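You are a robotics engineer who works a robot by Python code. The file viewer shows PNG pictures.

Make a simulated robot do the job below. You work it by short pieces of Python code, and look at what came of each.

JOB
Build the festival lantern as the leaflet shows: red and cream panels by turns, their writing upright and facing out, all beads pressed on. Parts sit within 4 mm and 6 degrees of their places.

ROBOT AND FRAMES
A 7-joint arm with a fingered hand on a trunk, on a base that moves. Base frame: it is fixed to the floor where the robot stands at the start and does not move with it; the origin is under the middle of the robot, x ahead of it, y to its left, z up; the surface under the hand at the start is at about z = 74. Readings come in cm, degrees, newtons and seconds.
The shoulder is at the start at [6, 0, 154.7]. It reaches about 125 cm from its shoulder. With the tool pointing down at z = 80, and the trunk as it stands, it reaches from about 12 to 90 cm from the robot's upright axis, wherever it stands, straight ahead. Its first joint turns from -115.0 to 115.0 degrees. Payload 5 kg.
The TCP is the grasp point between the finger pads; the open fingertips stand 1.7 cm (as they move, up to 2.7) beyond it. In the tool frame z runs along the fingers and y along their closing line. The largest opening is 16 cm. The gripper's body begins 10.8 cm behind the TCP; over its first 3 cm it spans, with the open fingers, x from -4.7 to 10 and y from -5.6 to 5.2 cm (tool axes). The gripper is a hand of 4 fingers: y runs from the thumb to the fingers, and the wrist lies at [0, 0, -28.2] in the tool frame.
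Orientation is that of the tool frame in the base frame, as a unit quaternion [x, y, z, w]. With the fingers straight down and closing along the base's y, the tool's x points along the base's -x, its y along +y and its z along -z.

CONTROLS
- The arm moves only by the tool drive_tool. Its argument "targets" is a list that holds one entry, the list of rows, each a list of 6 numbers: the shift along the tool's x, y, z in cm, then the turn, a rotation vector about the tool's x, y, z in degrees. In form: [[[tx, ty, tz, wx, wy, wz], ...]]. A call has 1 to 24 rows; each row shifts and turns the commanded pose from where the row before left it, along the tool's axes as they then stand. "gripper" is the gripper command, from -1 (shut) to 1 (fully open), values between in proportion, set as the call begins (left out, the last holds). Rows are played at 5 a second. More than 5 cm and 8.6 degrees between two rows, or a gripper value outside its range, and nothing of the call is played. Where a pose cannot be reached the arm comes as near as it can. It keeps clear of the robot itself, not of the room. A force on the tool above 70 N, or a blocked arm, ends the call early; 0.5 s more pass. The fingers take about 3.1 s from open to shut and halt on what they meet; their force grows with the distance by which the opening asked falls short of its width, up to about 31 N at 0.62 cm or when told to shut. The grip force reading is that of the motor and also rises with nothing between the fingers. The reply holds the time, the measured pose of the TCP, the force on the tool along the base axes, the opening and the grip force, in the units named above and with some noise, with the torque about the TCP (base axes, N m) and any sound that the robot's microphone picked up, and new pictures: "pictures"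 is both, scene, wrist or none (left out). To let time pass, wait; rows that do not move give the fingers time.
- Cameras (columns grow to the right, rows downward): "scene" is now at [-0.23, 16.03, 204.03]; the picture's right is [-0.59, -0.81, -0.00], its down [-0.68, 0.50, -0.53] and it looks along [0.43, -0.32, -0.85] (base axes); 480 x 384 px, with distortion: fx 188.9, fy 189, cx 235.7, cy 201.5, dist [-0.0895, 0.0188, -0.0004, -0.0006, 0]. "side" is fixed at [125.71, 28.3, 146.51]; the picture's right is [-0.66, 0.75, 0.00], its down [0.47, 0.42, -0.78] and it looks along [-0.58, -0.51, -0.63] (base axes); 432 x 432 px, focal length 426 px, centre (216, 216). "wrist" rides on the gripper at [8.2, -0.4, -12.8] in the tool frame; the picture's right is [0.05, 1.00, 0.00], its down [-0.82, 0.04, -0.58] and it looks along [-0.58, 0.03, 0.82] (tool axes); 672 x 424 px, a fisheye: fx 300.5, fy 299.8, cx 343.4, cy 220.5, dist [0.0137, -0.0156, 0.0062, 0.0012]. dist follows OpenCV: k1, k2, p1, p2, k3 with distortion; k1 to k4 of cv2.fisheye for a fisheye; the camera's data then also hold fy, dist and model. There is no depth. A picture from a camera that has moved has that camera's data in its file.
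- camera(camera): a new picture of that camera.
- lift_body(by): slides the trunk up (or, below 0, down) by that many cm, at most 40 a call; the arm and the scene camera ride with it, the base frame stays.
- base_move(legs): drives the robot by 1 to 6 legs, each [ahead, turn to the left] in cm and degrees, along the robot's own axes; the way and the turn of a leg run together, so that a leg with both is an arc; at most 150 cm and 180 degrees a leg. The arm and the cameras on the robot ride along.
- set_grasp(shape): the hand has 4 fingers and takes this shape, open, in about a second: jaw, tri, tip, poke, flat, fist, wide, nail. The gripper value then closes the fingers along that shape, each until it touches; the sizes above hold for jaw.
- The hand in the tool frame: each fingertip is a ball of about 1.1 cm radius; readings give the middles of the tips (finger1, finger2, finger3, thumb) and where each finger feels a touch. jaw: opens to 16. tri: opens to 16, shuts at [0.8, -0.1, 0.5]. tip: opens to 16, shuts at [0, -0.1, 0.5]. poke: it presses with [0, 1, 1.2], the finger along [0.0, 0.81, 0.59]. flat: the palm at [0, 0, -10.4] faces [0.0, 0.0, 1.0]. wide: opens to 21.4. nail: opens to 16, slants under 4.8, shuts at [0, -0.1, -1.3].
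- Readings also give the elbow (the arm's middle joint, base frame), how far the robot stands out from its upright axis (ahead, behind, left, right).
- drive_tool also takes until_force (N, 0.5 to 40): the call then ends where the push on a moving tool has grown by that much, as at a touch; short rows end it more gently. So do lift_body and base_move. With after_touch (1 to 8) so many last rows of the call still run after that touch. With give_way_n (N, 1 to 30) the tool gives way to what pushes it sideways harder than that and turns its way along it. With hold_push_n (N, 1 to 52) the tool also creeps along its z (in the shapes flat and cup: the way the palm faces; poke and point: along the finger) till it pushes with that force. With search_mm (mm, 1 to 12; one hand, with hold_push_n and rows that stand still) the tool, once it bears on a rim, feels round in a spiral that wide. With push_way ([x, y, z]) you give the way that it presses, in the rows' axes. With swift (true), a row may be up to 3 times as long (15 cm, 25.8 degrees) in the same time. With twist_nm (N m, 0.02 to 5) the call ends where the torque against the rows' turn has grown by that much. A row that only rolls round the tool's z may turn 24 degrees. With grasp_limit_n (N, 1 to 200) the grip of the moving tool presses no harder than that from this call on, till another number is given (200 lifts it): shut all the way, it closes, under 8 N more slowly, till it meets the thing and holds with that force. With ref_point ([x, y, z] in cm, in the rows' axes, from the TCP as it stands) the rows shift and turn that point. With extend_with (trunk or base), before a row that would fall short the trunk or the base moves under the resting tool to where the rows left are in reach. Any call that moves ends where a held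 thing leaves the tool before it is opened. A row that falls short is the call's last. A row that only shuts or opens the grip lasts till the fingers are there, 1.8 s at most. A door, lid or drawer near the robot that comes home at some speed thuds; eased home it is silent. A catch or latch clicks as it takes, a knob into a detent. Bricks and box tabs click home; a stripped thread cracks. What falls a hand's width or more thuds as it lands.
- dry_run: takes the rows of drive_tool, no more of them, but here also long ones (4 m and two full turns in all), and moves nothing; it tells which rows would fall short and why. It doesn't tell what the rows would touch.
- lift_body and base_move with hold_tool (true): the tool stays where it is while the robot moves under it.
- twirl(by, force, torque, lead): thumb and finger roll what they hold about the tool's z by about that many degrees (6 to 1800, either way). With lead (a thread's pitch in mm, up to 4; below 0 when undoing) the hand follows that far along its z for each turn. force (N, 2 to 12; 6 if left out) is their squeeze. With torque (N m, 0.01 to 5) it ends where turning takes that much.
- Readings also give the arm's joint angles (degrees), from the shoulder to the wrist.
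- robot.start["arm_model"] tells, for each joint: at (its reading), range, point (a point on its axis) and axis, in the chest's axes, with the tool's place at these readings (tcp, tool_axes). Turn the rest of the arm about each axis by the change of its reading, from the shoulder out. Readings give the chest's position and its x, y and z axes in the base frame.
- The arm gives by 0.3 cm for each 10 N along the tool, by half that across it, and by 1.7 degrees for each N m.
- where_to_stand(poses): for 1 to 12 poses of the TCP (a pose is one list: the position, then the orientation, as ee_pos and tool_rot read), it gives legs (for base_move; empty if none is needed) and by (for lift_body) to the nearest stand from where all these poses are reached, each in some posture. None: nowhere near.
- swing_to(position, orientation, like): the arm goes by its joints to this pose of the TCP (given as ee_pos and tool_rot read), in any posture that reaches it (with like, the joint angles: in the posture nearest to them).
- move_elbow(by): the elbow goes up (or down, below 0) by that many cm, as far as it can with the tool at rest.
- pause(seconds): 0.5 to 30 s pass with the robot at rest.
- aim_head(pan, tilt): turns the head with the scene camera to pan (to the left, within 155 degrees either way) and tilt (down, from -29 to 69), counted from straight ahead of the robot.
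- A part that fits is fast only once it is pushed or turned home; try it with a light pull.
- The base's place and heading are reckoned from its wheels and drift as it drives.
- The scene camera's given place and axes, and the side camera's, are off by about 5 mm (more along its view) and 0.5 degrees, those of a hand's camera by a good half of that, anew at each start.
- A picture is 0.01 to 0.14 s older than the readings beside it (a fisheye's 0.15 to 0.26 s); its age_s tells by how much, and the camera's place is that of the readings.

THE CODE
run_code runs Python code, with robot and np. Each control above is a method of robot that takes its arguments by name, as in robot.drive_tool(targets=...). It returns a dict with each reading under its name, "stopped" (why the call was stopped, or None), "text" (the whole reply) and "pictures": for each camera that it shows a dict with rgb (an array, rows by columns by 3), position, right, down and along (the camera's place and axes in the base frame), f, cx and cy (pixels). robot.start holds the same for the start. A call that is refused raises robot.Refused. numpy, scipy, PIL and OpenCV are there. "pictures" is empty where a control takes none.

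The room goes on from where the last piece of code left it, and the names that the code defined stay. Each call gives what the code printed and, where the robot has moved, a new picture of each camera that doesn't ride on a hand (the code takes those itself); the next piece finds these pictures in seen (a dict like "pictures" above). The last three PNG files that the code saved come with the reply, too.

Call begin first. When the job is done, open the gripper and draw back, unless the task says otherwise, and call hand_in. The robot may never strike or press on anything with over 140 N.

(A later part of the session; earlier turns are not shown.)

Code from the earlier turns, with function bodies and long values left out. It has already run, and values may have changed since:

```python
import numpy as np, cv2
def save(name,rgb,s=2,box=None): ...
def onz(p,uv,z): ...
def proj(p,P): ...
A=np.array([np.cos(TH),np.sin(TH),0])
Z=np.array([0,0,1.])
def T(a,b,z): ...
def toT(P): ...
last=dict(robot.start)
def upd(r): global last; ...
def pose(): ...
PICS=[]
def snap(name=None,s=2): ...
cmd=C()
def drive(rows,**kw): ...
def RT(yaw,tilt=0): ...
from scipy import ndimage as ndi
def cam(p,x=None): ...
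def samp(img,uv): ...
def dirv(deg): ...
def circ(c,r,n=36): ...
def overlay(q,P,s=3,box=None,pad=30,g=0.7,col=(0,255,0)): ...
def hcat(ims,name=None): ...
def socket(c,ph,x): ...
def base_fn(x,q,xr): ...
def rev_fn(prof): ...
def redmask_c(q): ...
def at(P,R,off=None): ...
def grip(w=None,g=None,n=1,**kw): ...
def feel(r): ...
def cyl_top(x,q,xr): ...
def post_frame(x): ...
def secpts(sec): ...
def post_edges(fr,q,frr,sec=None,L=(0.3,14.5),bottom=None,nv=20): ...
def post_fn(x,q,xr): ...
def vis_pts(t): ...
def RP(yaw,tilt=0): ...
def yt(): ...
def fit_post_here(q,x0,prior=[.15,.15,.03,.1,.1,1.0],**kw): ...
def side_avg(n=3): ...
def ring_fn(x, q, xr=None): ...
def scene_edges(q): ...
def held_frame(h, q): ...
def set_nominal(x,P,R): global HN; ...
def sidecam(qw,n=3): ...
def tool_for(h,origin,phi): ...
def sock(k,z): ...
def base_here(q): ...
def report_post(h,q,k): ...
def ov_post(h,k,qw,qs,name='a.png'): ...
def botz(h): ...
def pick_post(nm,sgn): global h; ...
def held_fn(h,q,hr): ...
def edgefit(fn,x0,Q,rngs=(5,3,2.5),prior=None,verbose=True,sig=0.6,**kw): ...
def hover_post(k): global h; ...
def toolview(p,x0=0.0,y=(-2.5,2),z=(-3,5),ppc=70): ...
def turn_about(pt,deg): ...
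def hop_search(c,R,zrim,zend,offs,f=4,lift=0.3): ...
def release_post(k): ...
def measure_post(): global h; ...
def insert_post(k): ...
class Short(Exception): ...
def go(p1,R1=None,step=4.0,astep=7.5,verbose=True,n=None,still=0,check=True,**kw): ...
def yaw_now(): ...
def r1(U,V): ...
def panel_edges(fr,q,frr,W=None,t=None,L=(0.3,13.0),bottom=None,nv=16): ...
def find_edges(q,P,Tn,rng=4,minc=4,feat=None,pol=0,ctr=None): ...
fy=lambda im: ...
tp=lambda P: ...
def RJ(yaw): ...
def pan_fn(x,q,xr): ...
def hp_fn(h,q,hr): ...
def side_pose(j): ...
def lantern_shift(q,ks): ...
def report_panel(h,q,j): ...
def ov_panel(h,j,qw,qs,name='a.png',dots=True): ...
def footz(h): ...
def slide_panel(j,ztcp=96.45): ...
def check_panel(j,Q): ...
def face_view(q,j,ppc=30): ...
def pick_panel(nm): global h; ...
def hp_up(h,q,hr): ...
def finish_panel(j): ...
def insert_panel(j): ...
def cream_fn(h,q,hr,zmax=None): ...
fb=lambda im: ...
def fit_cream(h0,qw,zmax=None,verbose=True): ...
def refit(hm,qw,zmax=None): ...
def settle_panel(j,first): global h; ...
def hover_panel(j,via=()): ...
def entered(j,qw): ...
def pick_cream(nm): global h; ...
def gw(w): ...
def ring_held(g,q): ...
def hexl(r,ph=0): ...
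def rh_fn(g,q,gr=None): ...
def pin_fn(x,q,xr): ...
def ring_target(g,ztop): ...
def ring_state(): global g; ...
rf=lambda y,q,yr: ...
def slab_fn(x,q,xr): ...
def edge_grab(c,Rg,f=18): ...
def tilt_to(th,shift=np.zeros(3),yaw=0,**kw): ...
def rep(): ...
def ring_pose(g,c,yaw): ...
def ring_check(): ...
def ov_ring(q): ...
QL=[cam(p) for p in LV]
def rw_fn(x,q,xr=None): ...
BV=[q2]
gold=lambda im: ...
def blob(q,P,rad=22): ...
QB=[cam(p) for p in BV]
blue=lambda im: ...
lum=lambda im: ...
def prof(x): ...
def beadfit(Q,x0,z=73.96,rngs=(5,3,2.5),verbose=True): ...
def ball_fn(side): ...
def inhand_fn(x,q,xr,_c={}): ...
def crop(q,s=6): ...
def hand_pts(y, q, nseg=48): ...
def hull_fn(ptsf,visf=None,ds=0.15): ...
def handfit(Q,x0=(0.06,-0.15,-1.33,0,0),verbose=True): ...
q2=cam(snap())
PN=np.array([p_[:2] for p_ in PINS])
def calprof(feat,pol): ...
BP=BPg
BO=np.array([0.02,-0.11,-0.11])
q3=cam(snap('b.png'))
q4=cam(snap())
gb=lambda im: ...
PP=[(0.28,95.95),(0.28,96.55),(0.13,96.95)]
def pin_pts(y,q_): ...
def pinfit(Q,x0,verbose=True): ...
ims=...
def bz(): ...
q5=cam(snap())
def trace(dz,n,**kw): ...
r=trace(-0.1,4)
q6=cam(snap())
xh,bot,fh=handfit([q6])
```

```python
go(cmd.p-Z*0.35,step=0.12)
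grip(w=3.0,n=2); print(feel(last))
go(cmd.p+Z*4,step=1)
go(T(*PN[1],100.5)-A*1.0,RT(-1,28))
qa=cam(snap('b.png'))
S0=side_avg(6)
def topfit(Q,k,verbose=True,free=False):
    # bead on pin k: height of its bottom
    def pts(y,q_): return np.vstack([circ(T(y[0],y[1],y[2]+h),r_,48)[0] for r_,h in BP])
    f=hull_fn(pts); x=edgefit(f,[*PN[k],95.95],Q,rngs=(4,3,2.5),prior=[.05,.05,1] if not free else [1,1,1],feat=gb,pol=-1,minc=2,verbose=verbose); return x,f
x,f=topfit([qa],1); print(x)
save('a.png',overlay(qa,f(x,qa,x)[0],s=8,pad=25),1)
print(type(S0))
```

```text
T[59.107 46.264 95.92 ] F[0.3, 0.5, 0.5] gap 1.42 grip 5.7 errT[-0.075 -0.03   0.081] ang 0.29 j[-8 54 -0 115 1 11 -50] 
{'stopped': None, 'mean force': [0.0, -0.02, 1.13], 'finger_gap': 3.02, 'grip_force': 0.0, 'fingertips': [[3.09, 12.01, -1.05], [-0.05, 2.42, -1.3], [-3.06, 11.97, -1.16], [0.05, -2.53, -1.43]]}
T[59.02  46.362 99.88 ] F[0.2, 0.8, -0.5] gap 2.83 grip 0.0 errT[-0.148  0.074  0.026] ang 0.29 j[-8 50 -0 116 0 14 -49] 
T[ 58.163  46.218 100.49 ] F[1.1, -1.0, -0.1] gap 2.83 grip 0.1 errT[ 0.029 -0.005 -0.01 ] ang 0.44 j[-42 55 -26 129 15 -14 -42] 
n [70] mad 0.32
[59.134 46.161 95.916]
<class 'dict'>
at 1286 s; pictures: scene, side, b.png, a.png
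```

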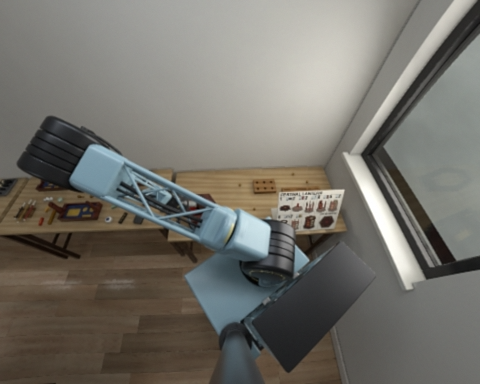

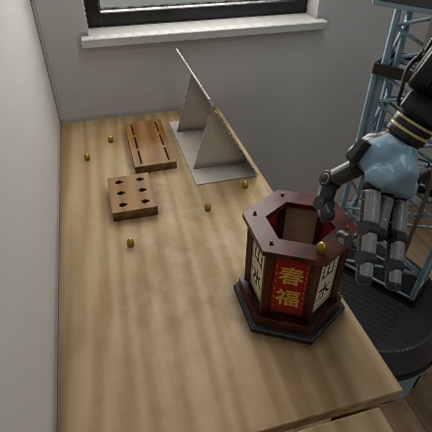

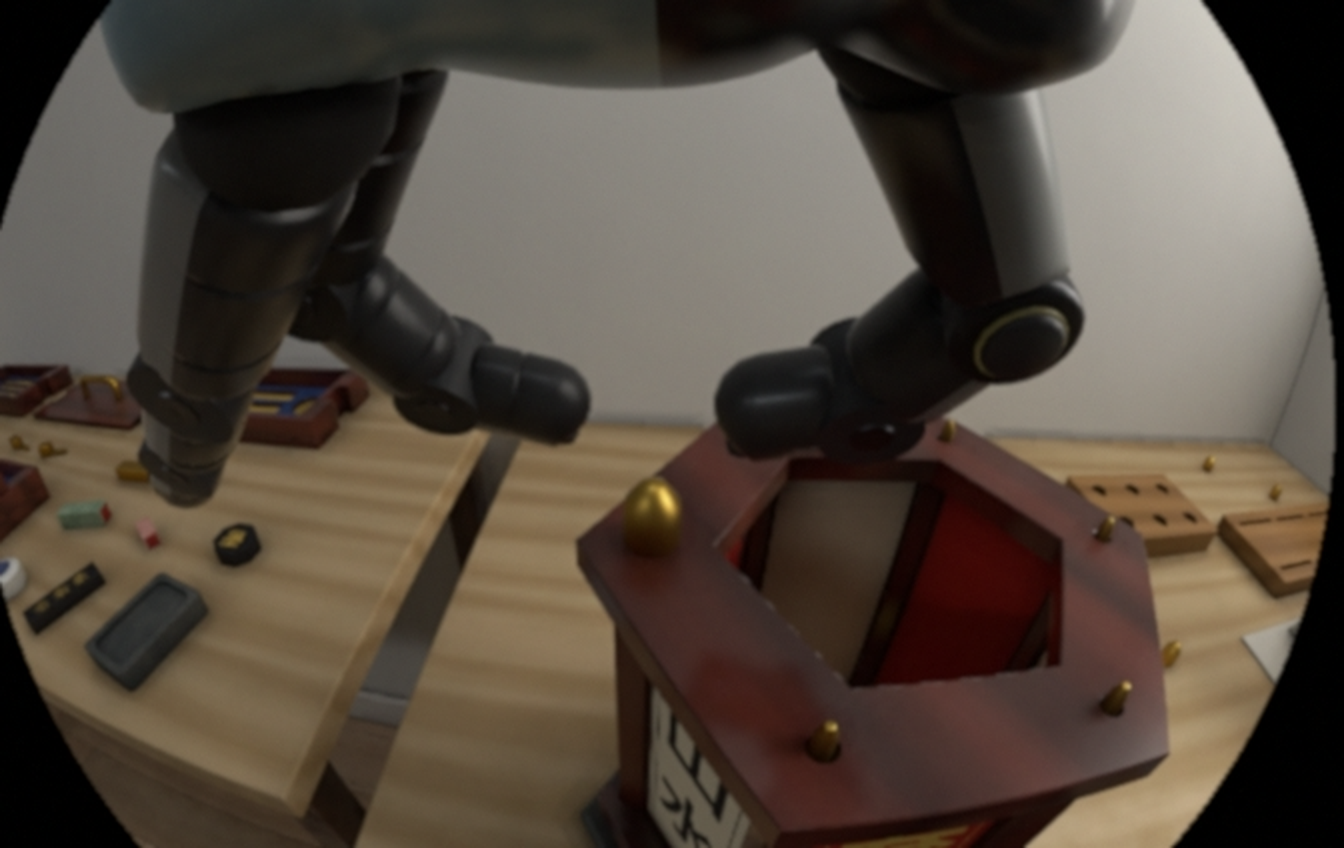

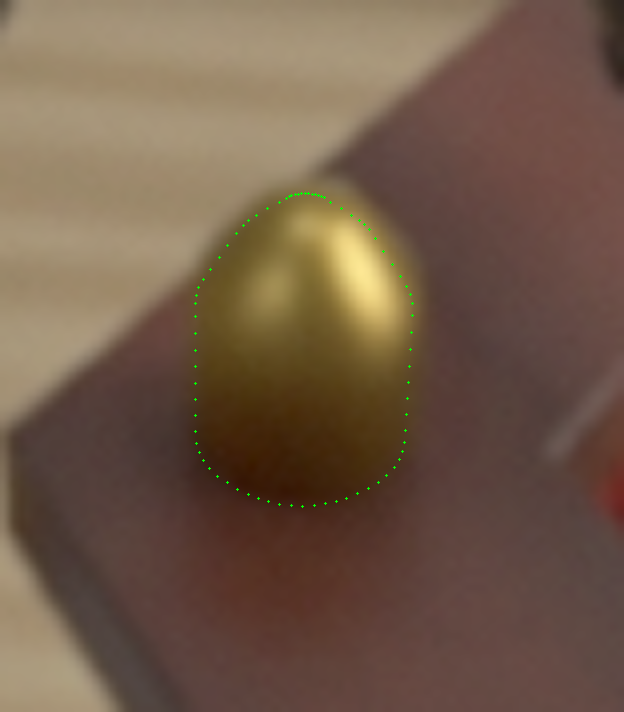

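```python
R=RT(-1,0); PO=np.array([0.03,-0.1,-0.1])
go(at(T(*PN[1],101),R,PO),R)
r=grip(g=-1,n=2,grasp_limit_n=25); r=upd(robot.pause(seconds=0.8)); print(feel(r))
go(at(T(*PN[1],98.9),R,PO),R,step=1)
qb=cam(snap())
r=go(cmd.p-Z*1.3,step=0.1,until_force=2.5)
qc=cam(snap()); print(feel(last))
def trace(dz,n,fmax=15,**kw):
    for i in range(n):
        r=drive([[0,0,dz,0,0,0],[0]*6,[0]*6,[0]*6],**kw)
        tips=np.array(r['fingertips']); extra={k:v for k,v in r.items() if k not in KEYS}
        print(f"z {r['ee_pos'][2]:.2f} cmd {cmd.p[2]:.2f} F {r.get('mean force')} gap {r['finger_gap']} grip {r['grip_force']} f2 {tips[1]} th {tips[3]}",r['stopped'] or '',extra or '')
        if r['stopped'] or abs(r['mean force'][2])>fmax or np.hypot(*r['mean force'][:2])>4: break
    return r
KEYS=set(last.keys())|{'touch','pictures','text'}
r=trace(0.1,8,fmax=10)
qd=cam(snap())
hcat([crop(qb,4),crop(qc,4),crop(qd,4)],'a.png')
```

```text
T[ 59.059  46.412 100.82 ] F[0.1, -0.2, 0.8] gap 2.83 grip 0.0 errT[-0.105  0.089 -0.08 ] ang 0.20 j[-10 49 -3 117 8 15 -56] 
{'stopped': None, 'mean force': [0.04, 0.1, 0.07], 'finger_gap': 0.0, 'grip_force': 25.2, 'fingertips': [[2.94, 10.03, 0.2], [0.0, 0.61, -1.26], [-3.01, 10.19, 0.22], [0.03, -1.13, -1.47]]}
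T[59.176 46.415 98.77 ] F[0.1, 0.9, 0.6] gap 0.0 grip 24.6 errT[ 0.011  0.092 -0.03 ] ang 0.16 j[-9 51 -2 116 8 13 -56] 
T[59.05  46.501 98.16 ] F[-0.5, 0.3, 1.8] gap 0.0 grip 24.5 errT[-0.116  0.167  0.664] ang 0.16 j[-9 52 -2 116 8 13 -56] STOP stopped in row 10: the force on the tool changed by as much as was ask
{'stopped': None, 'mean force': [0.0, -0.31, 0.6], 'finger_gap': 0.0, 'grip_force': 24.8, 'fingertips': [[2.97, 9.56, 0.55], [-0.03, 0.69, -1.35], [-3.03, 9.4, 0.48], [0.03, -1.13, -1.47]]}
z 98.05 cmd 98.05 F [0.05, -0.03, 2.71] gap 0.0 grip 25.0 f2 [-0.03  0.69 -1.35] th [ 0.03 -1.13 -1.47]  {"joints allow a turn about the tool's z of": [280.0, -180.0]}
z 98.05 cmd 97.99 F [-0.01, 0.07, 5.29] gap 0.0 grip 24.8 f2 [-0.03  0.69 -1.35] th [ 0.03 -1.13 -1.47]  {"joints allow a turn about the tool's z of": [280.0, -180.0]}
z 98.09 cmd 97.95 F [-0.02, 0.21, 8.0] gap 0.0 grip 24.8 f2 [-0.03  0.69 -1.35] th [ 0.03 -1.13 -1.47]  {"joints allow a turn about the tool's z of": [280.0, -180.0]}
z 98.08 cmd 97.90 F [0.16, 0.31, 8.34] gap 0.0 grip 25.1 f2 [-0.03  0.69 -1.35] th [ 0.03 -1.13 -1.47]  {"joints allow a turn about the tool's z of": [280.0, -180.0]}
z 98.07 cmd 97.85 F [-0.29, -0.03, 10.3] gap 0.0 grip 24.7 f2 [-0.03  0.69 -1.35] th [ 0.03 -1.13 -1.47]  {"joints allow a turn about the tool's z of": [280.0, -180.0]}
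at 1300 s; pictures: scene, side, a.png
```

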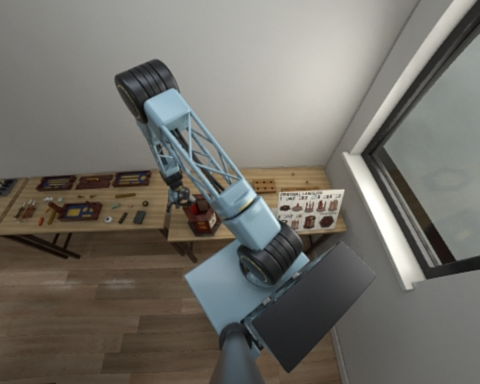

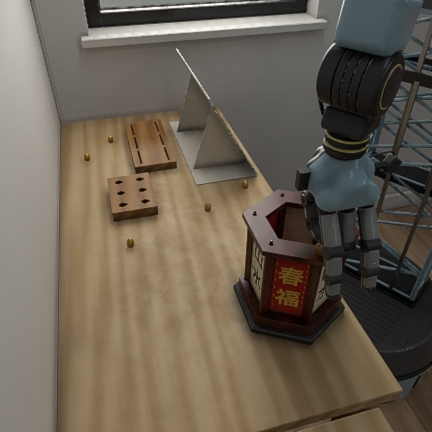

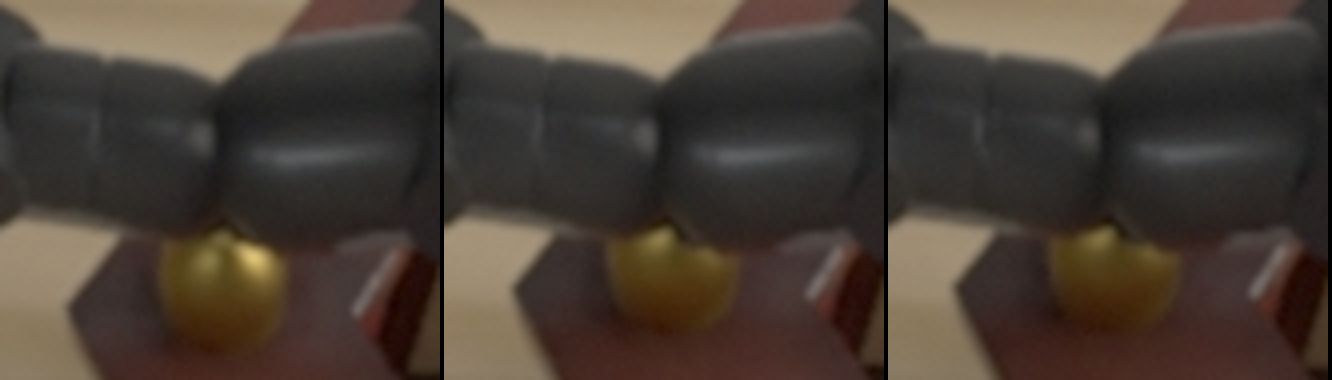

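```python
KEYS|={"joints allow a turn about the tool's z of"}
r=trace(0.1,8,fmax=21)
print(r['text'])
qe=cam(snap())
hcat([crop(qc,4),crop(qd,4),crop(qe,4)],'a.png')
```

```text
z 98.03 cmd 97.79 F [-0.1, 0.17, 13.23] gap 0.0 grip 25.0 f2 [-0.03  0.69 -1.35] th [-0.01 -1.13 -1.63]  
z 97.95 cmd 97.73 F [-0.03, -0.03, 16.37] gap 0.0 grip 25.3 f2 [-0.06  0.57 -1.43] th [ 0.05 -1.   -1.6 ]  
z 97.99 cmd 97.67 F [-0.45, -0.3, 16.18] gap 0.0 grip 24.9 f2 [-0.06  0.57 -1.43] th [ 0.05 -1.   -1.6 ]  
z 97.95 cmd 97.62 F [-0.33, 0.22, 18.32] gap 0.0 grip 25.0 f2 [-0.06  0.57 -1.43] th [ 0.05 -1.   -1.6 ]  
z 97.88 cmd 97.55 F [-0.29, -0.4, 21.06] gap 0.0 grip 25.6 f2 [-0.06  0.57 -1.43] th [-0.01 -1.01 -1.75]  
t: 1304.2
ee_pos: [74.88, 7.1, 97.88]
tool_rot: [0.291, 0.957, 0.0, 0.003]
wrist_force: [-0.7, -0.6, 21.6]
mean force: [-0.29, -0.4, 21.06]
wrist_torque: [0.0, 0.0, -0.03]
finger_gap: 0.0
grip_force: 25.6
shape: nail
fingertips: [[2.97, 9.56, 0.55], [-0.06, 0.57, -1.43], [-3.03, 9.4, 0.48], [-0.01, -1.01, -1.75]]
joint angles: [-9.2, 52.3, -2.3, 115.4, 7.8, 12.3, -55.9]
elbow: [60.72, 6.62, 170.1]
joints allow a turn about the tool's z of: [280.0, -180.0]
trunk travel left (down, up): [-78.4, 20.6]
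robot x, y, heading: [13.36, 0.31, 0.2]
stands out: [71.2, 31.0, 35.0, 35.0]
chest position: [12.99, 0.1, 142.9]
chest axes: [[1.0, 0.0014, 0.0008], [-0.0014, 1.0, 0.0], [-0.0008, 0.0, 1.0]]
head pan, tilt: [-36.3, 57.7]
at 1305 s; pictures: scene, side, a.png
```

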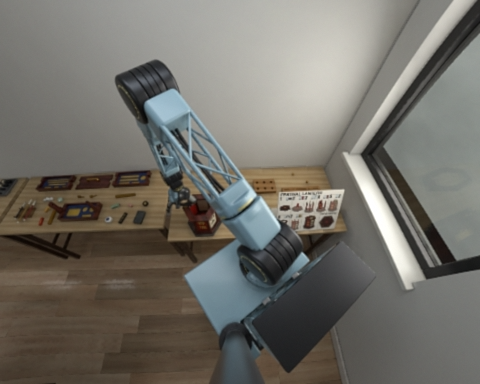

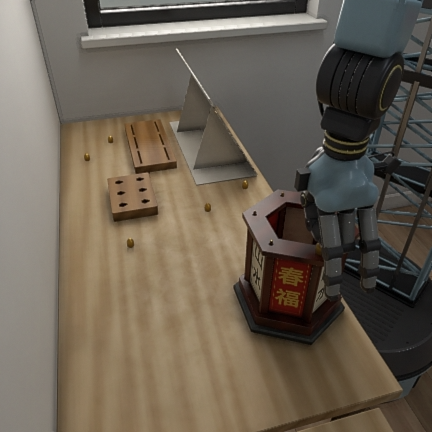

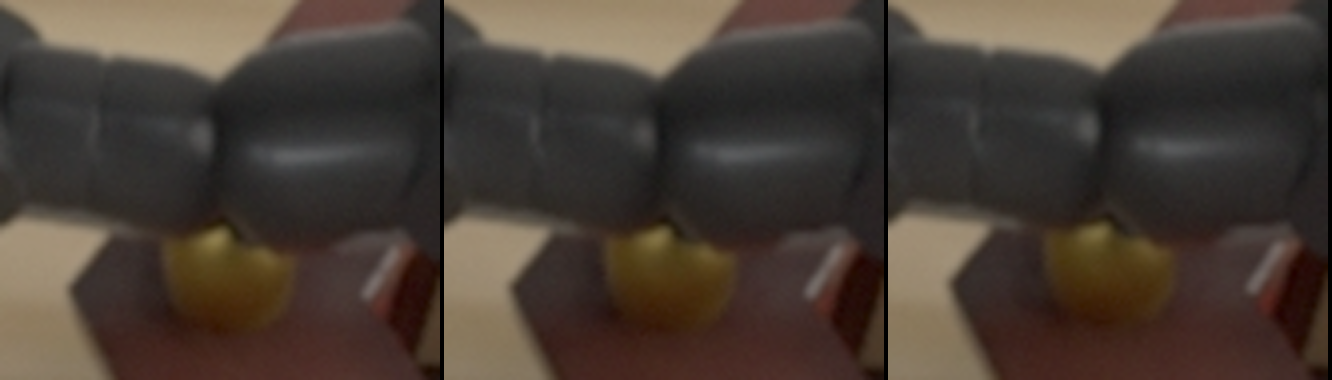

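```python
go(cmd.p+Z*2,step=0.5)
grip(w=3.0,n=2)
R=RT(-1,0)
go(at(T(*PN[1],99.3),R,BO),R)
qf=cam(snap()); x,f=topfit([qf],1); print(x, qf['R'].inv().apply(T(x[0],x[1],97)-qf['P']))
go(at(T(*PN[1],96.12),R,BO),R,step=0.5)
qg=cam(snap()); print(feel(last))
r=grip(w=0.6,n=4,grasp_limit_n=6); r=upd(robot.pause(seconds=0.8)); print(feel(r))
qh=cam(snap())
r=trace(-0.08,4,fmax=2.5)
qi=cam(snap())
hcat([crop(qg,4),crop(qh,4),crop(qi,4)],'a.png')
```

```text
T[59.119 46.485 99.08 ] F[0.4, 0.2, -0.1] gap 0.0 grip 24.8 errT[-0.063  0.041 -0.474] ang 0.16 j[-9 51 -2 116 8 13 -56] 
T[59.173 46.235 99.24 ] F[-0.4, 0.7, 0.6] gap 2.89 grip 0.1 errT[ 0.018 -0.098  0.05 ] ang 0.16 j[-9 51 -2 116 8 13 -56] 
n [63] mad 0.38
[59.12  46.224 96.118] [ 0.153 -0.064  2.223]
T[59.135 46.294 95.95 ] F[0.0, 0.3, -0.2] gap 2.89 grip 0.0 errT[-0.02  -0.039 -0.06 ] ang 0.16 j[-9 54 -2 115 7 11 -56] 
{'stopped': None, 'mean force': [0.0, -0.11, 0.15], 'finger_gap': 2.89, 'grip_force': 0.1, 'fingertips': [[2.98, 12.48, -1.45], [0.03, 2.49, -1.07], [-2.98, 12.49, -1.57], [0.04, -2.81, -1.42]]}
{'stopped': None, 'mean force': [0.15, -0.2, 0.48], 'finger_gap': 1.35, 'grip_force': 5.7, 'fingertips': [[3.07, 10.23, 0.17], [-0.03, 1.67, -1.21], [-3.02, 9.48, 0.51], [0.02, -1.99, -1.41]], 'touch': [None, [0.02, 0.77, -1.12], None, [0.03, -0.89, -1.26]]}
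z 96.00 cmd 96.07 F [0.13, 0.17, -0.48] gap 1.35 grip 6.3 f2 [-0.03  1.67 -1.21] th [ 0.02 -1.99 -1.41]  
z 96.00 cmd 96.15 F [-0.11, 0.06, -0.3] gap 1.35 grip 6.2 f2 [-0.03  1.67 -1.21] th [ 0.02 -1.99 -1.41]  
z 96.13 cmd 96.23 F [-0.38, -0.05, 0.02] gap 1.35 grip 5.8 f2 [-0.03  1.67 -1.21] th [ 0.02 -1.99 -1.41]  
z 96.23 cmd 96.31 F [-0.27, -0.12, -1.24] gap 1.35 grip 5.9 f2 [-0.03  1.67 -1.21] th [ 0.02 -1.99 -1.41]
at 1318 s; pictures: scene, side, a.png
```

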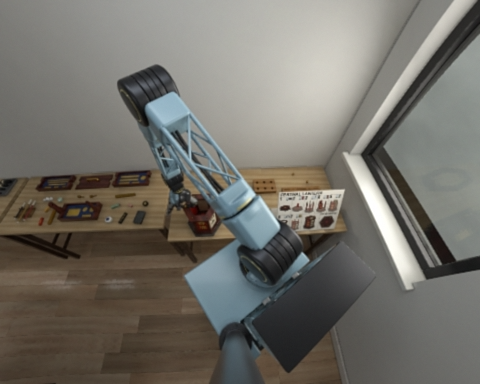

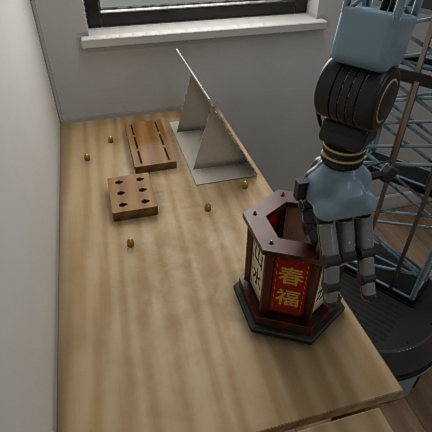

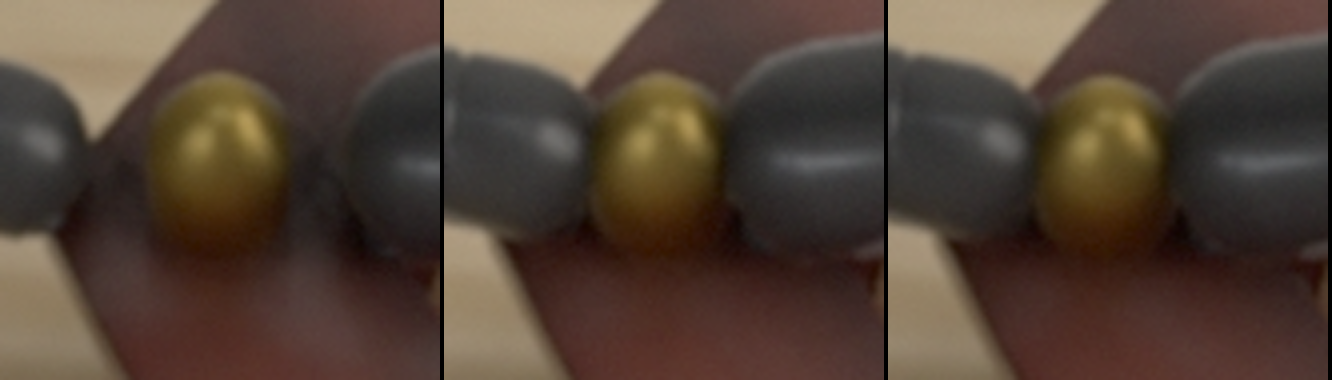

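```python
r=trace(-0.08,3,fmax=2.5)
qj=cam(snap()); print(feel(last))
def crop2(q,s=4): return overlay(q,np.array([q['P']+q['R'].apply([0,0,-30])]),s=s,box=(270,130,400,260))
hcat([crop2(qh),crop2(qi),crop2(qj)],'a.png')
for q_ in (qh,qi,qj): handfit([q_]); print(toT(q_['P']))
```

```text
z 96.23 cmd 96.39 F [0.07, -0.25, -1.44] gap 1.34 grip 5.4 f2 [-0.03  1.67 -1.21] th [ 0.02 -1.99 -1.41]  
z 96.41 cmd 96.47 F [0.31, -0.39, -2.07] gap 1.2 grip 5.9 f2 [ 0.05  1.74 -1.06] th [ 0.02 -1.99 -1.41]  
z 96.51 cmd 96.55 F [0.06, -0.73, -1.7] gap 1.18 grip 5.6 f2 [ 0.05  1.74 -1.06] th [ 0.02 -1.99 -1.41]  
{'stopped': None, 'mean force': [-0.19, -0.01, -1.65], 'finger_gap': 1.17, 'grip_force': 6.8, 'fingertips': [[3.07, 10.23, 0.17], [0.05, 1.74, -1.06], [-3.02, 9.48, 0.51], [0.02, -1.9, -1.42]], 'touch': [None, [0.03, 0.96, -1.01], None, [0.12, -0.97, -1.29]]}
n [54] mad 0.32
inhand [ 0.09 -0.04 -1.33  1.12 -2.36] bottom [ 0.04 -0.07 -0.11]
[59.246 46.282 95.954]
n [52] mad 0.29
inhand [ 0.13 -0.05 -1.33 -0.66 -1.78] bottom [ 0.09 -0.04 -0.11]
[59.229 46.352 96.251]
n [42] mad 0.14
inhand [ 0.24 -0.04 -1.33  0.19 -1.74] bottom [ 0.21 -0.04 -0.11]
[59.249 46.297 96.395]
at 1321 s; pictures: scene, side, a.png
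```

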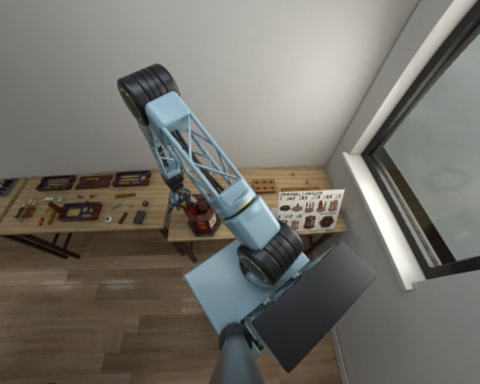

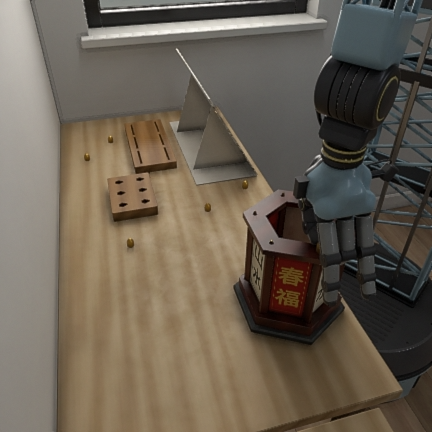

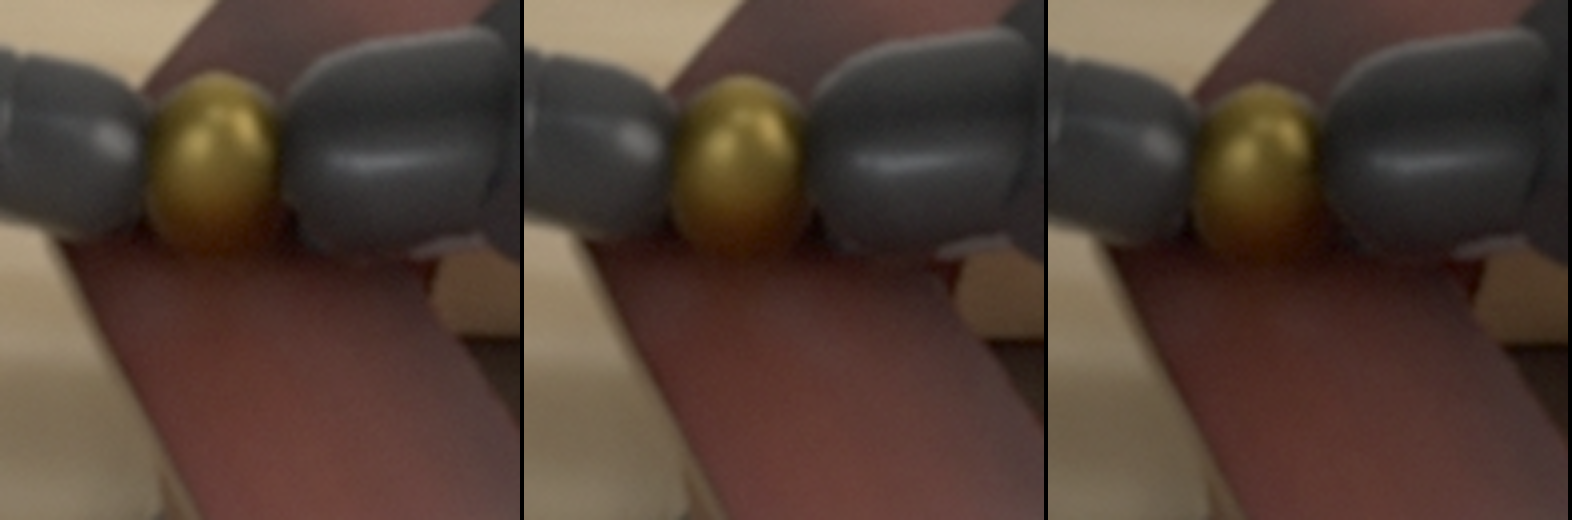

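```python
go(cmd.p-Z*0.4,step=0.1)
grip(w=3.0,n=2)
def press(k,R,fmax=20,c=None,show=True,shut=True):
    c=PN[k] if c is None else c
    go(at(T(*c,100.3),R,PO),R,step=1.5,verbose=False)
    if shut: grip(g=-1,n=2,grasp_limit_n=25); upd(robot.pause(seconds=0.6))
    go(at(T(*c,98.85),R,PO),R,step=1,verbose=False)
    r=go(cmd.p-Z*1.2,step=0.1,until_force=2.5,verbose=False) 
    z0=r['ee_pos'][2]; assert r['stopped']
    log=[]
    for i in range(12):
        r=drive([[0,0,0.09,0,0,0],[0,0,0.09,0,0,0],[0]*6,[0]*6,[0]*6]); F=r['mean force']; log.append((r['ee_pos'][2],round(F[2],1)))
        ex={k_:v for k_,v in r.items() if k_ not in KEYS}
        if ex: print(ex)
        if r['stopped'] or F[2]>fmax or np.hypot(*F[:2])>4: break
    upd(robot.pause(seconds=0.6)); qq=cam(snap())
    print('press',k,'touch z',z0,log,'F',last['mean force'])
    go(cmd.p*[1,1,0]+Z*100.2,step=0.6,verbose=False)
    return qq
qq=press(1,RT(-1,0))
go(T(*PN[1],102),RT(-1,0)); grip(w=3.0,n=2)
qk=cam(snap('b.png')); hcat([crop2(qq)],'a.png')
```

```text
T[59.073 46.409 96.12 ] F[0.0, -0.8, -1.7] gap 1.17 grip 5.8 errT[-0.074  0.091 -0.027] ang 0.16 j[-9 54 -2 115 7 11 -56] 
T[59.115 46.435 98.03 ] F[-0.5, -0.2, 1.6] gap 0.0 grip 14.8 errT[-0.039  0.124  0.474] ang 0.16 j[-9 52 -2 116 7 13 -55] STOP stopped in row 9: the force on the tool changed by as much as was aske
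press 1 touch z 98.03 [(98.15, 5.4), (98.11, 7.8), (98.0, 13.3), (97.97, 16.2), (97.91, 18.6), (97.91, 21.4)] F [-0.14, 0.33, 21.09]
T[ 59.19   46.281 101.89 ] F[0.6, 0.3, 0.0] gap 0.0 grip 17.2 errT[ 0.057  0.058 -0.11 ] ang 0.28 j[-9 48 -2 117 6 15 -54]
at 1343 s; pictures: scene, side, b.png, a.png
```

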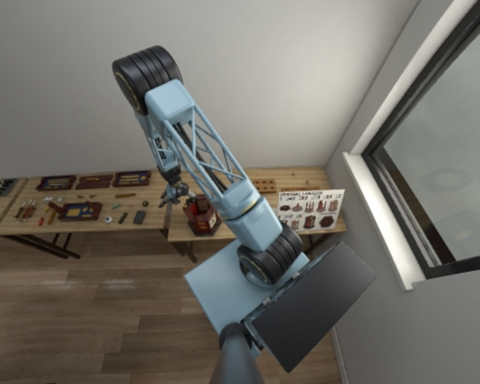

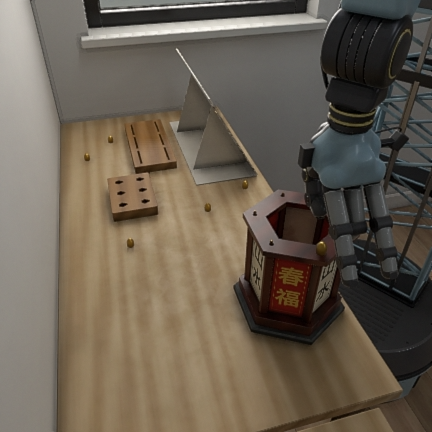

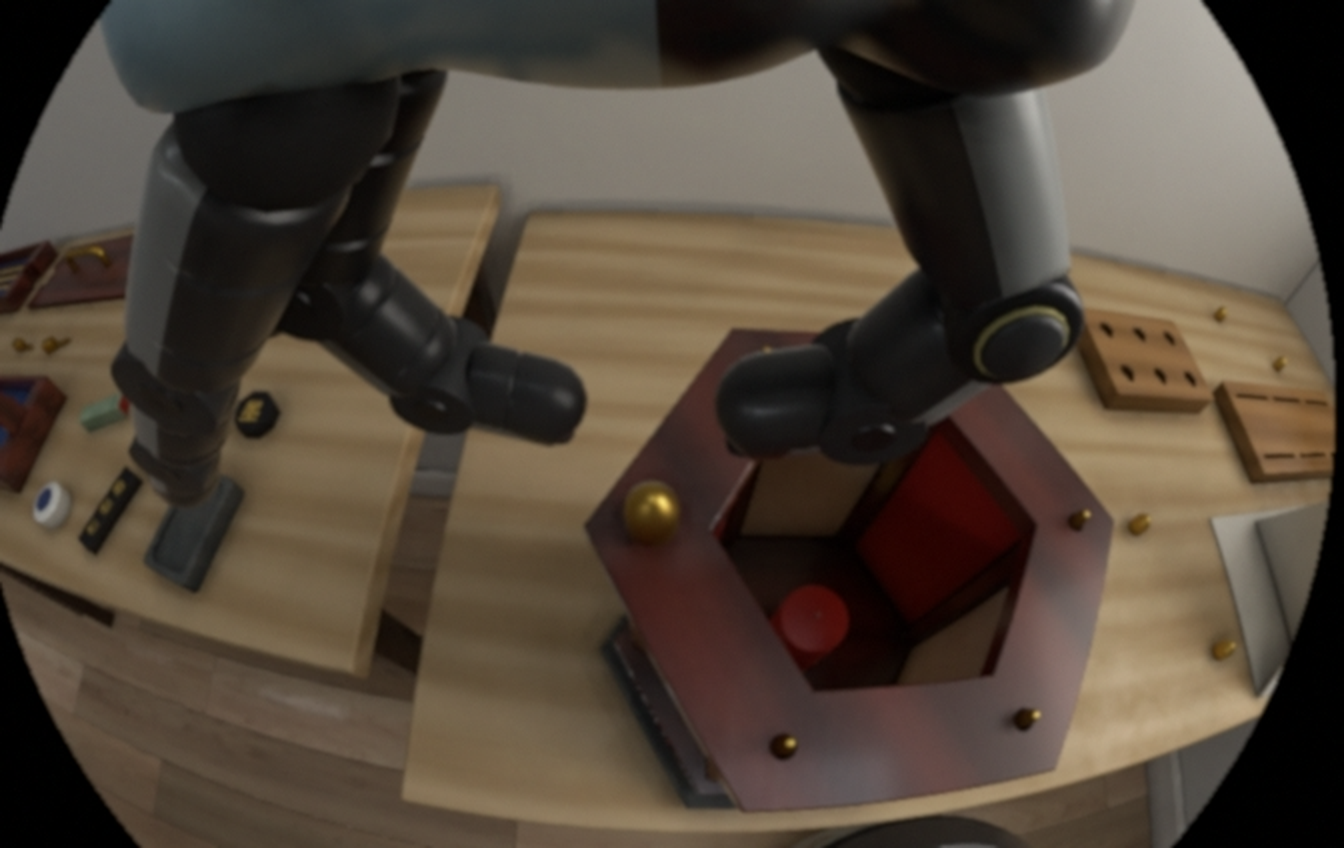

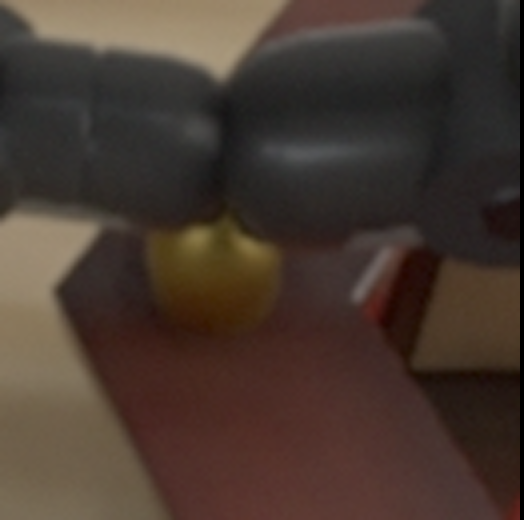

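```python
def blob_small(q,P,rad=9):
    uv=proj(q,P)[0]
    if not(10<uv[0]<662 and 10<uv[1]<414): return None
    g=ndi.gaussian_filter(gold(q['rgb'].astype(float)),1.0)
    yy,xx=np.mgrid[:g.shape[0],:g.shape[1]]; m=np.hypot(xx-uv[0],yy-uv[1])<rad
    if g[m].max()<np.median(g[m])+15: return None
    return blob(q,P,rad)
Qs=[cam(PICS[-1]),q3,qa]+QB+[q2]+[cam(PICS[i]) for i in range(len(PICS)) if PICS[i] is BV[0]]
guess=[(89.5,11.5),(68,3),(54.8,-3.5),(97.8,-31.2),(90,-40)]
BE=[]
for g_ in guess:
    ob=[(q_,blob_small(q_,T(*g_,75),18)) for q_ in Qs]; ob=[o for o in ob if o[1] is not None]
    pts=np.array([toT(onz(q_,[uv],74.95)[0])[:2] for q_,uv in ob]); print(g_,pts.round(1).tolist()); BE.append(np.median(pts,0))
print(BE)
def tfit(q,b,rngs=(5,3,2.5)):
    uv=blob(q,T(*b,75),34); b=toT(onz(q,[uv],74.98)[0])[:2]
    f=hull_fn(lambda y,q_:np.vstack([circ(T(y[0],y[1],73.96+h),r_,48)[0] for r_,h in BP]))
    x=edgefit(f,b,[q],rngs=rngs,feat=gold,pol=-1,minc=3,verbose=False); return x,f
NO=np.array([0.03,-0.07,-1.3])
def approach(b,R):
    grip(w=3.0,n=1)
    go(at(T(*b,80.0),R,NO),R,step=3)
    q=cam(snap('b.png')); b2,f=tfit(q,b); print('fit',b2)
    go(at(T(*b2,77.8),R,NO),R,verbose=False)
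    q=cam(snap()); b3,f=tfit(q,b2); print('fit',b3, 'err',(b3-toT(q['P']+q['R'].apply(NO))[:2]).round(2))
    save('a.png',overlay(q,f(b3,q,b3)[0],s=5,pad=50),1)
    return (b2+b3)/2
R=RT(0,0)
go(T(72,35,104),R); go(T(*BE[0],92),R)
b=approach(BE[0],R)
```

```text
(89.5, 11.5) [[89.3, 11.2], [89.5, 11.0], [89.3, 11.3], [89.5, 11.2], [89.3, 11.2]]
(68, 3) [[67.2, 2.8], [67.3, 2.8], [67.3, 2.6]]
(54.8, -3.5) [[54.0, -4.5], [54.0, -4.5]]
(97.8, -31.2) [[97.2, -32.7], [97.3, -32.8], [97.5, -33.1], [97.4, -32.8], [97.6, -33.0], [97.4, -32.8]]
(90, -40) [[89.2, -42.7], [89.1, -42.6], [84.0, -33.7], [89.3, -42.6]]
[array([89.334, 11.196]), array([67.279,  2.807]), array([54.021, -4.484]), array([ 97.372, -32.814]), array([ 89.133, -42.598])]
T[ 71.794  34.721 104.34 ] F[-0.6, 0.0, -0.9] gap 3.11 grip 0.0 errT[-0.206 -0.279  0.34 ] ang 0.21 j[8 47 -1 111 2 22 -68] 
T[89.591 11.311 92.01 ] F[0.8, -0.2, -0.1] gap 3.12 grip 0.0 errT[0.257 0.115 0.01 ] ang 0.21 j[33 67 2 84 -4 29 -87] 
T[89.339 10.925 78.67 ] F[-0.2, -0.2, 0.9] gap 3.12 grip 0.0 errT[-0.024 -0.341 -0.03 ] ang 0.28 j[33 80 2 75 -5 25 -86] 
fit [89.425 11.183]
fit [89.537 11.148] err [0.01 0.05]
at 1350 s; pictures: scene, side, b.png, a.png
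```

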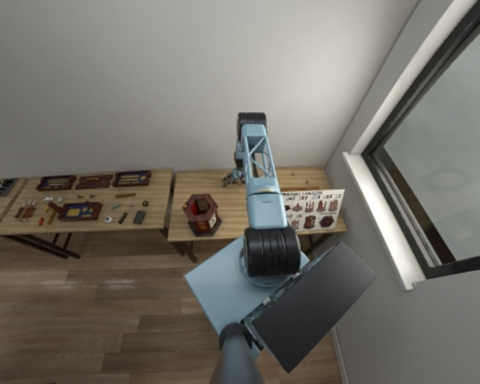

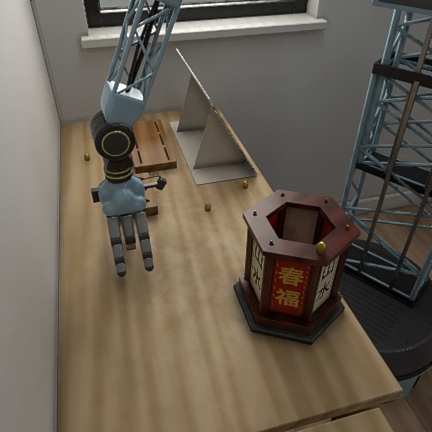

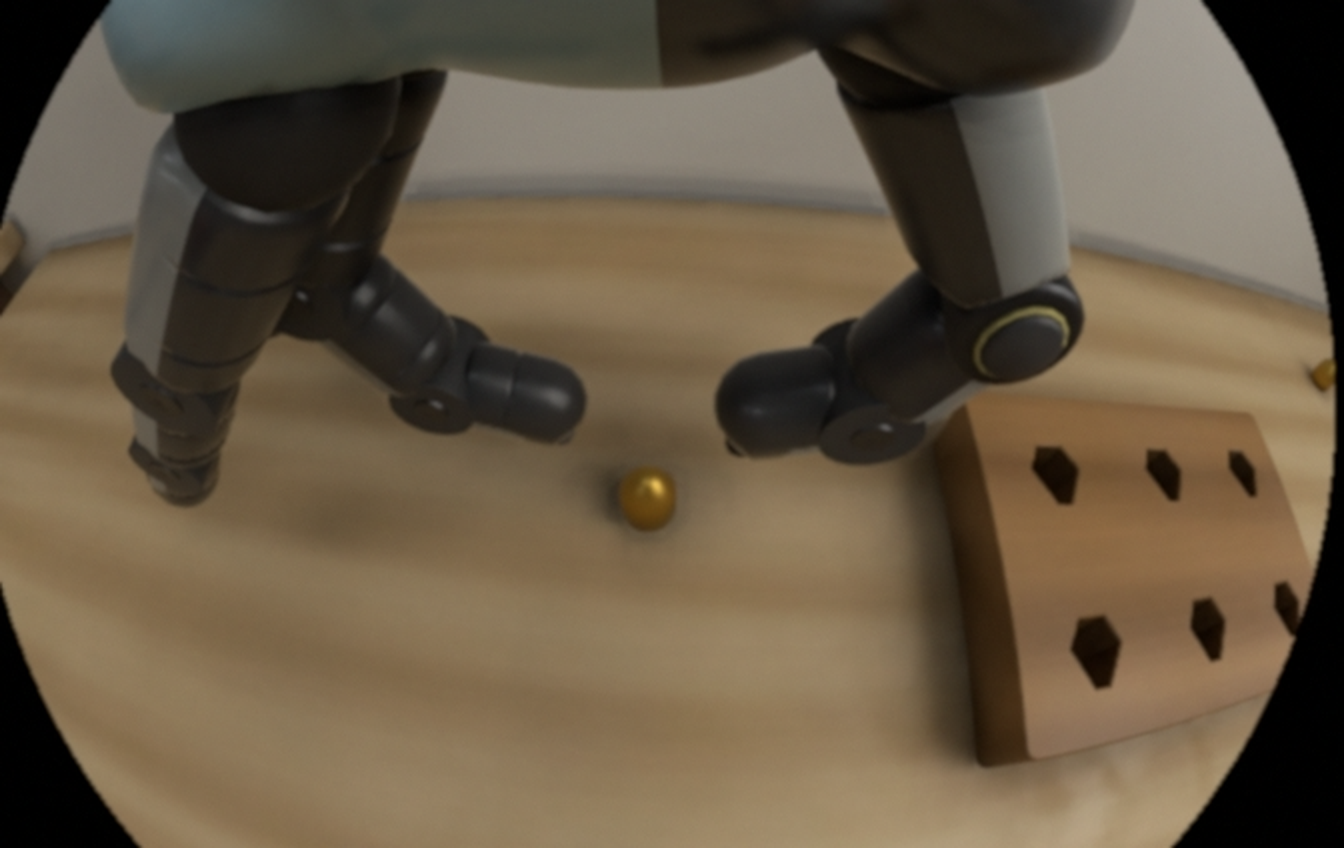

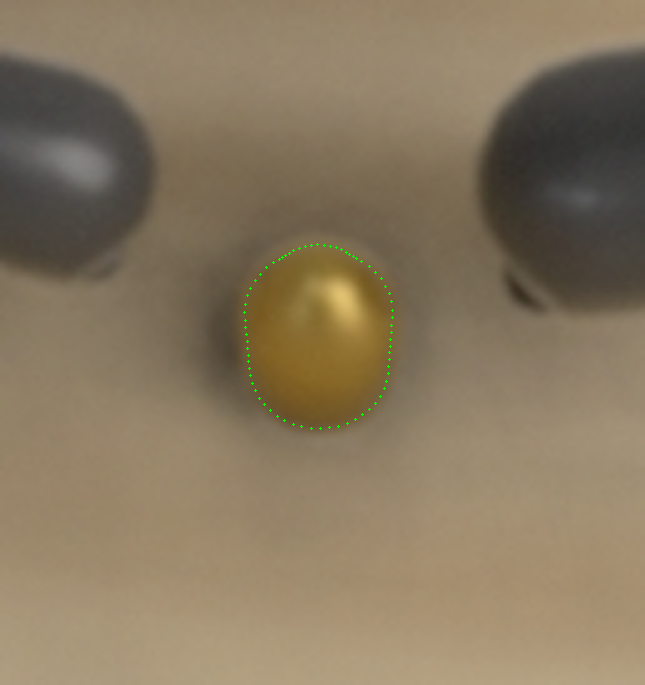

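```python
def pick(b,R,zl=104):
    go(at(T(*b,75.7),R,NO),R,step=0.8,verbose=False)
    r=go(at(T(*b,74.7),R,NO),R,step=0.1,until_force=2.0,verbose=False); assert r['stopped']
    zt=toT(pose()[0]+R.apply(NO))[2]; assert zt<75.5,zt
    q=cam(snap()); x,bot,f=handfit([q])
    mid=x[:3]+ (bot-x[:3])*0.0
    d=np.array([mid[0]-0.04,mid[1]+0.08,-0.05]); assert np.abs(d).max()<0.5
    drive([[*d,0,0,0]])
    r=grip(w=0.4,n=3,grasp_limit_n=6); r=upd(robot.pause(seconds=0.5)); print(feel(r))
    assert 1.2<r['finger_gap']<1.7 and r['grip_force']>3
    go(cmd.p+Z*2.4,step=0.8,verbose=False)
    q1=cam(snap()); x,bot,f=handfit([q1]); print(feel(last))
    hcat([crop(q,5),overlay(q1,f(x,q1,x)[0],s=5,box=(290,165,400,260))],'a.png')
    return bot
bot=pick(b,R)
```

```text
T[89.407 11.395 73.86 ] F[0.9, -0.5, 1.9] gap 3.04 grip 0.0 errT[-0.104  0.159  0.46 ] ang 0.24 j[33 86 2 69 -5 25 -86] STOP stopped in row 8: the force on the tool changed by as much as was aske
n [72] mad 0.22
inhand [ 0.01 -0.13 -1.33  1.16  0.34] bottom [ 0.02 -0.16 -0.11]
{'stopped': None, 'mean force': [0.55, 1.89, 4.79], 'finger_gap': 1.4, 'grip_force': 5.4, 'fingertips': [[2.91, 11.33, -0.65], [0.03, 1.44, -1.19], [-2.98, 11.3, -0.73], [0.0, -2.11, -1.52]], 'touch': [[3.04, 11.26, 0.31], [-0.01, 0.76, -1.24], [-3.02, 11.21, 0.32], [0.12, -1.02, -1.41]]}
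n [68] mad 0.23
inhand [ 0.05 -0.18 -1.33  0.99  1.82] bottom [ 0.09 -0.2  -0.11]
{'stopped': None, 'mean force': [-0.31, -0.23, 0.16], 'finger_gap': 1.39, 'grip_force': 5.6, 'fingertips': [[2.96, 9.38, 0.47], [0.03, 1.44, -1.19], [-2.99, 9.44, 0.32], [0.0, -2.11, -1.52]], 'touch': [None, [0.03, 0.66, -1.23], None, [0.1, -1.11, -1.43]]}
at 1358 s; pictures: scene, side, a.png
```

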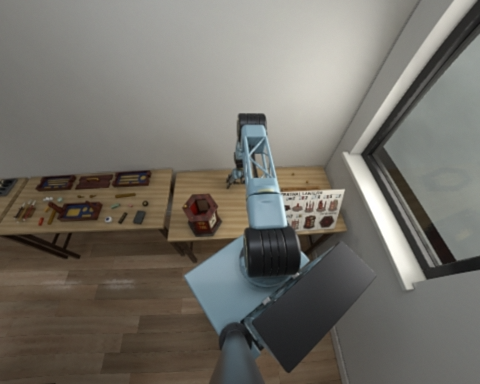

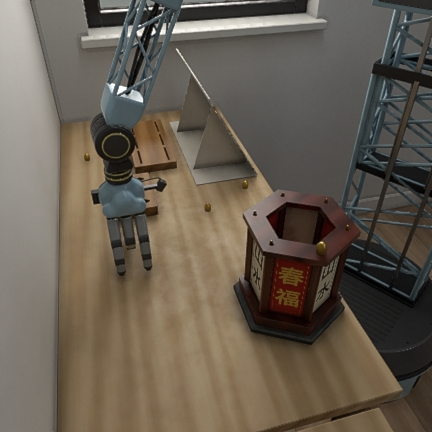

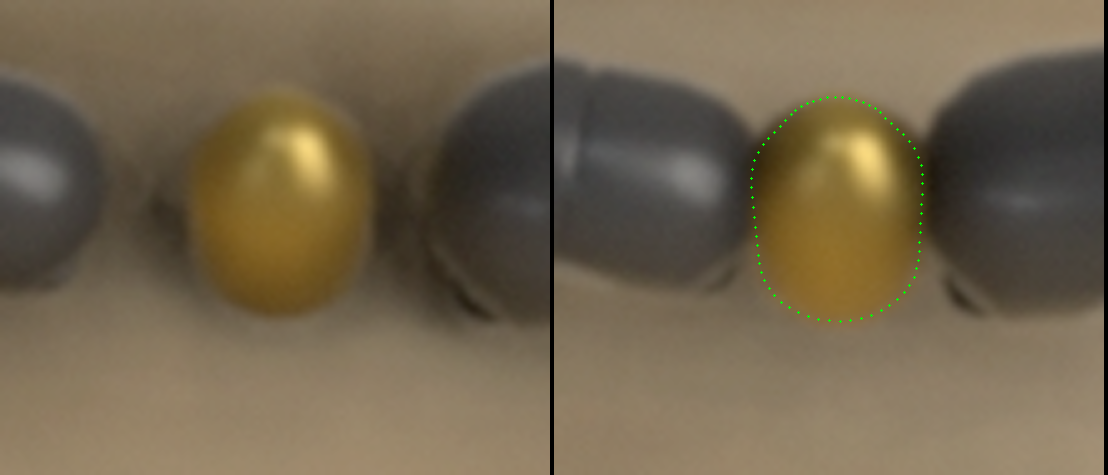

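```python
def over(k,R,via=()):
    global BO
    go(cmd.p*[1,1,0]+Z*104,step=3,verbose=False)
    for p_,R_ in via: go(p_,R_,step=3,verbose=False)
    go(at(T(*PN[k],103.5),R,BO),R,step=3)
    q3=cam(snap('b.png')); xh,bot,fh=handfit([q3]); BO=np.array([bot[0],bot[1],-0.11])
    go(at(T(*PN[k],99.5),R,BO),R,step=2,verbose=False)
    E=[];ims=[]
    for i in range(2):
        q4=cam(snap()); xh,bot,fh=handfit([q4],verbose=False); x,f=pinfit([q4],PN[k],verbose=False)
        e=toT(T(*x,0)-q4['P']-q4['R'].apply(bot))[:2]; E.append(e); print('pin',x.round(2),'pin-bead',e.round(2),'hand',xh.round(2))
    save('a.png',overlay(q4,np.vstack([fh(xh,q4,xh)[0],f(x,q4,x)[0]]),s=7,pad=20),1)
    print('model',(PN[k]-toT(q4['P']+q4['R'].apply(bot))[:2]).round(2), feel(last))
    return np.mean(E,0)
BO=bot.copy()
R=RT(-1,0); e=over(4,R)
```

```text
T[ 59.072  29.446 103.61 ] F[0.4, -0.3, -0.3] gap 1.39 grip 5.9 errT[-0.039 -0.065  0.222] ang 0.29 j[9 42 0 130 -1 8 -64] 
n [65] mad 0.19
inhand [ 0.05 -0.16 -1.33  1.7   2.84] bottom [ 0.11 -0.19 -0.11]
pin [58.88 29.25] pin-bead [-0.21 -0.06] hand [ 0.05 -0.17 -1.33  0.79  3.05]
pin [58.91 29.24] pin-bead [-0.19 -0.06] hand [ 0.05 -0.17 -1.33  1.03  2.89]
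model [-0.09  0.01] {'stopped': None, 'mean force': [0.07, 0.2, -0.12], 'finger_gap': 1.33, 'grip_force': 5.9, 'fingertips': [[2.96, 9.38, 0.47], [0.03, 1.44, -1.19], [-2.99, 9.44, 0.32], [0.0, -2.07, -1.43]], 'touch': [None, [0.0, 0.67, -1.22], None, [0.13, -1.12, -1.3]]}
at 1366 s; pictures: scene, side, b.png, a.png
```

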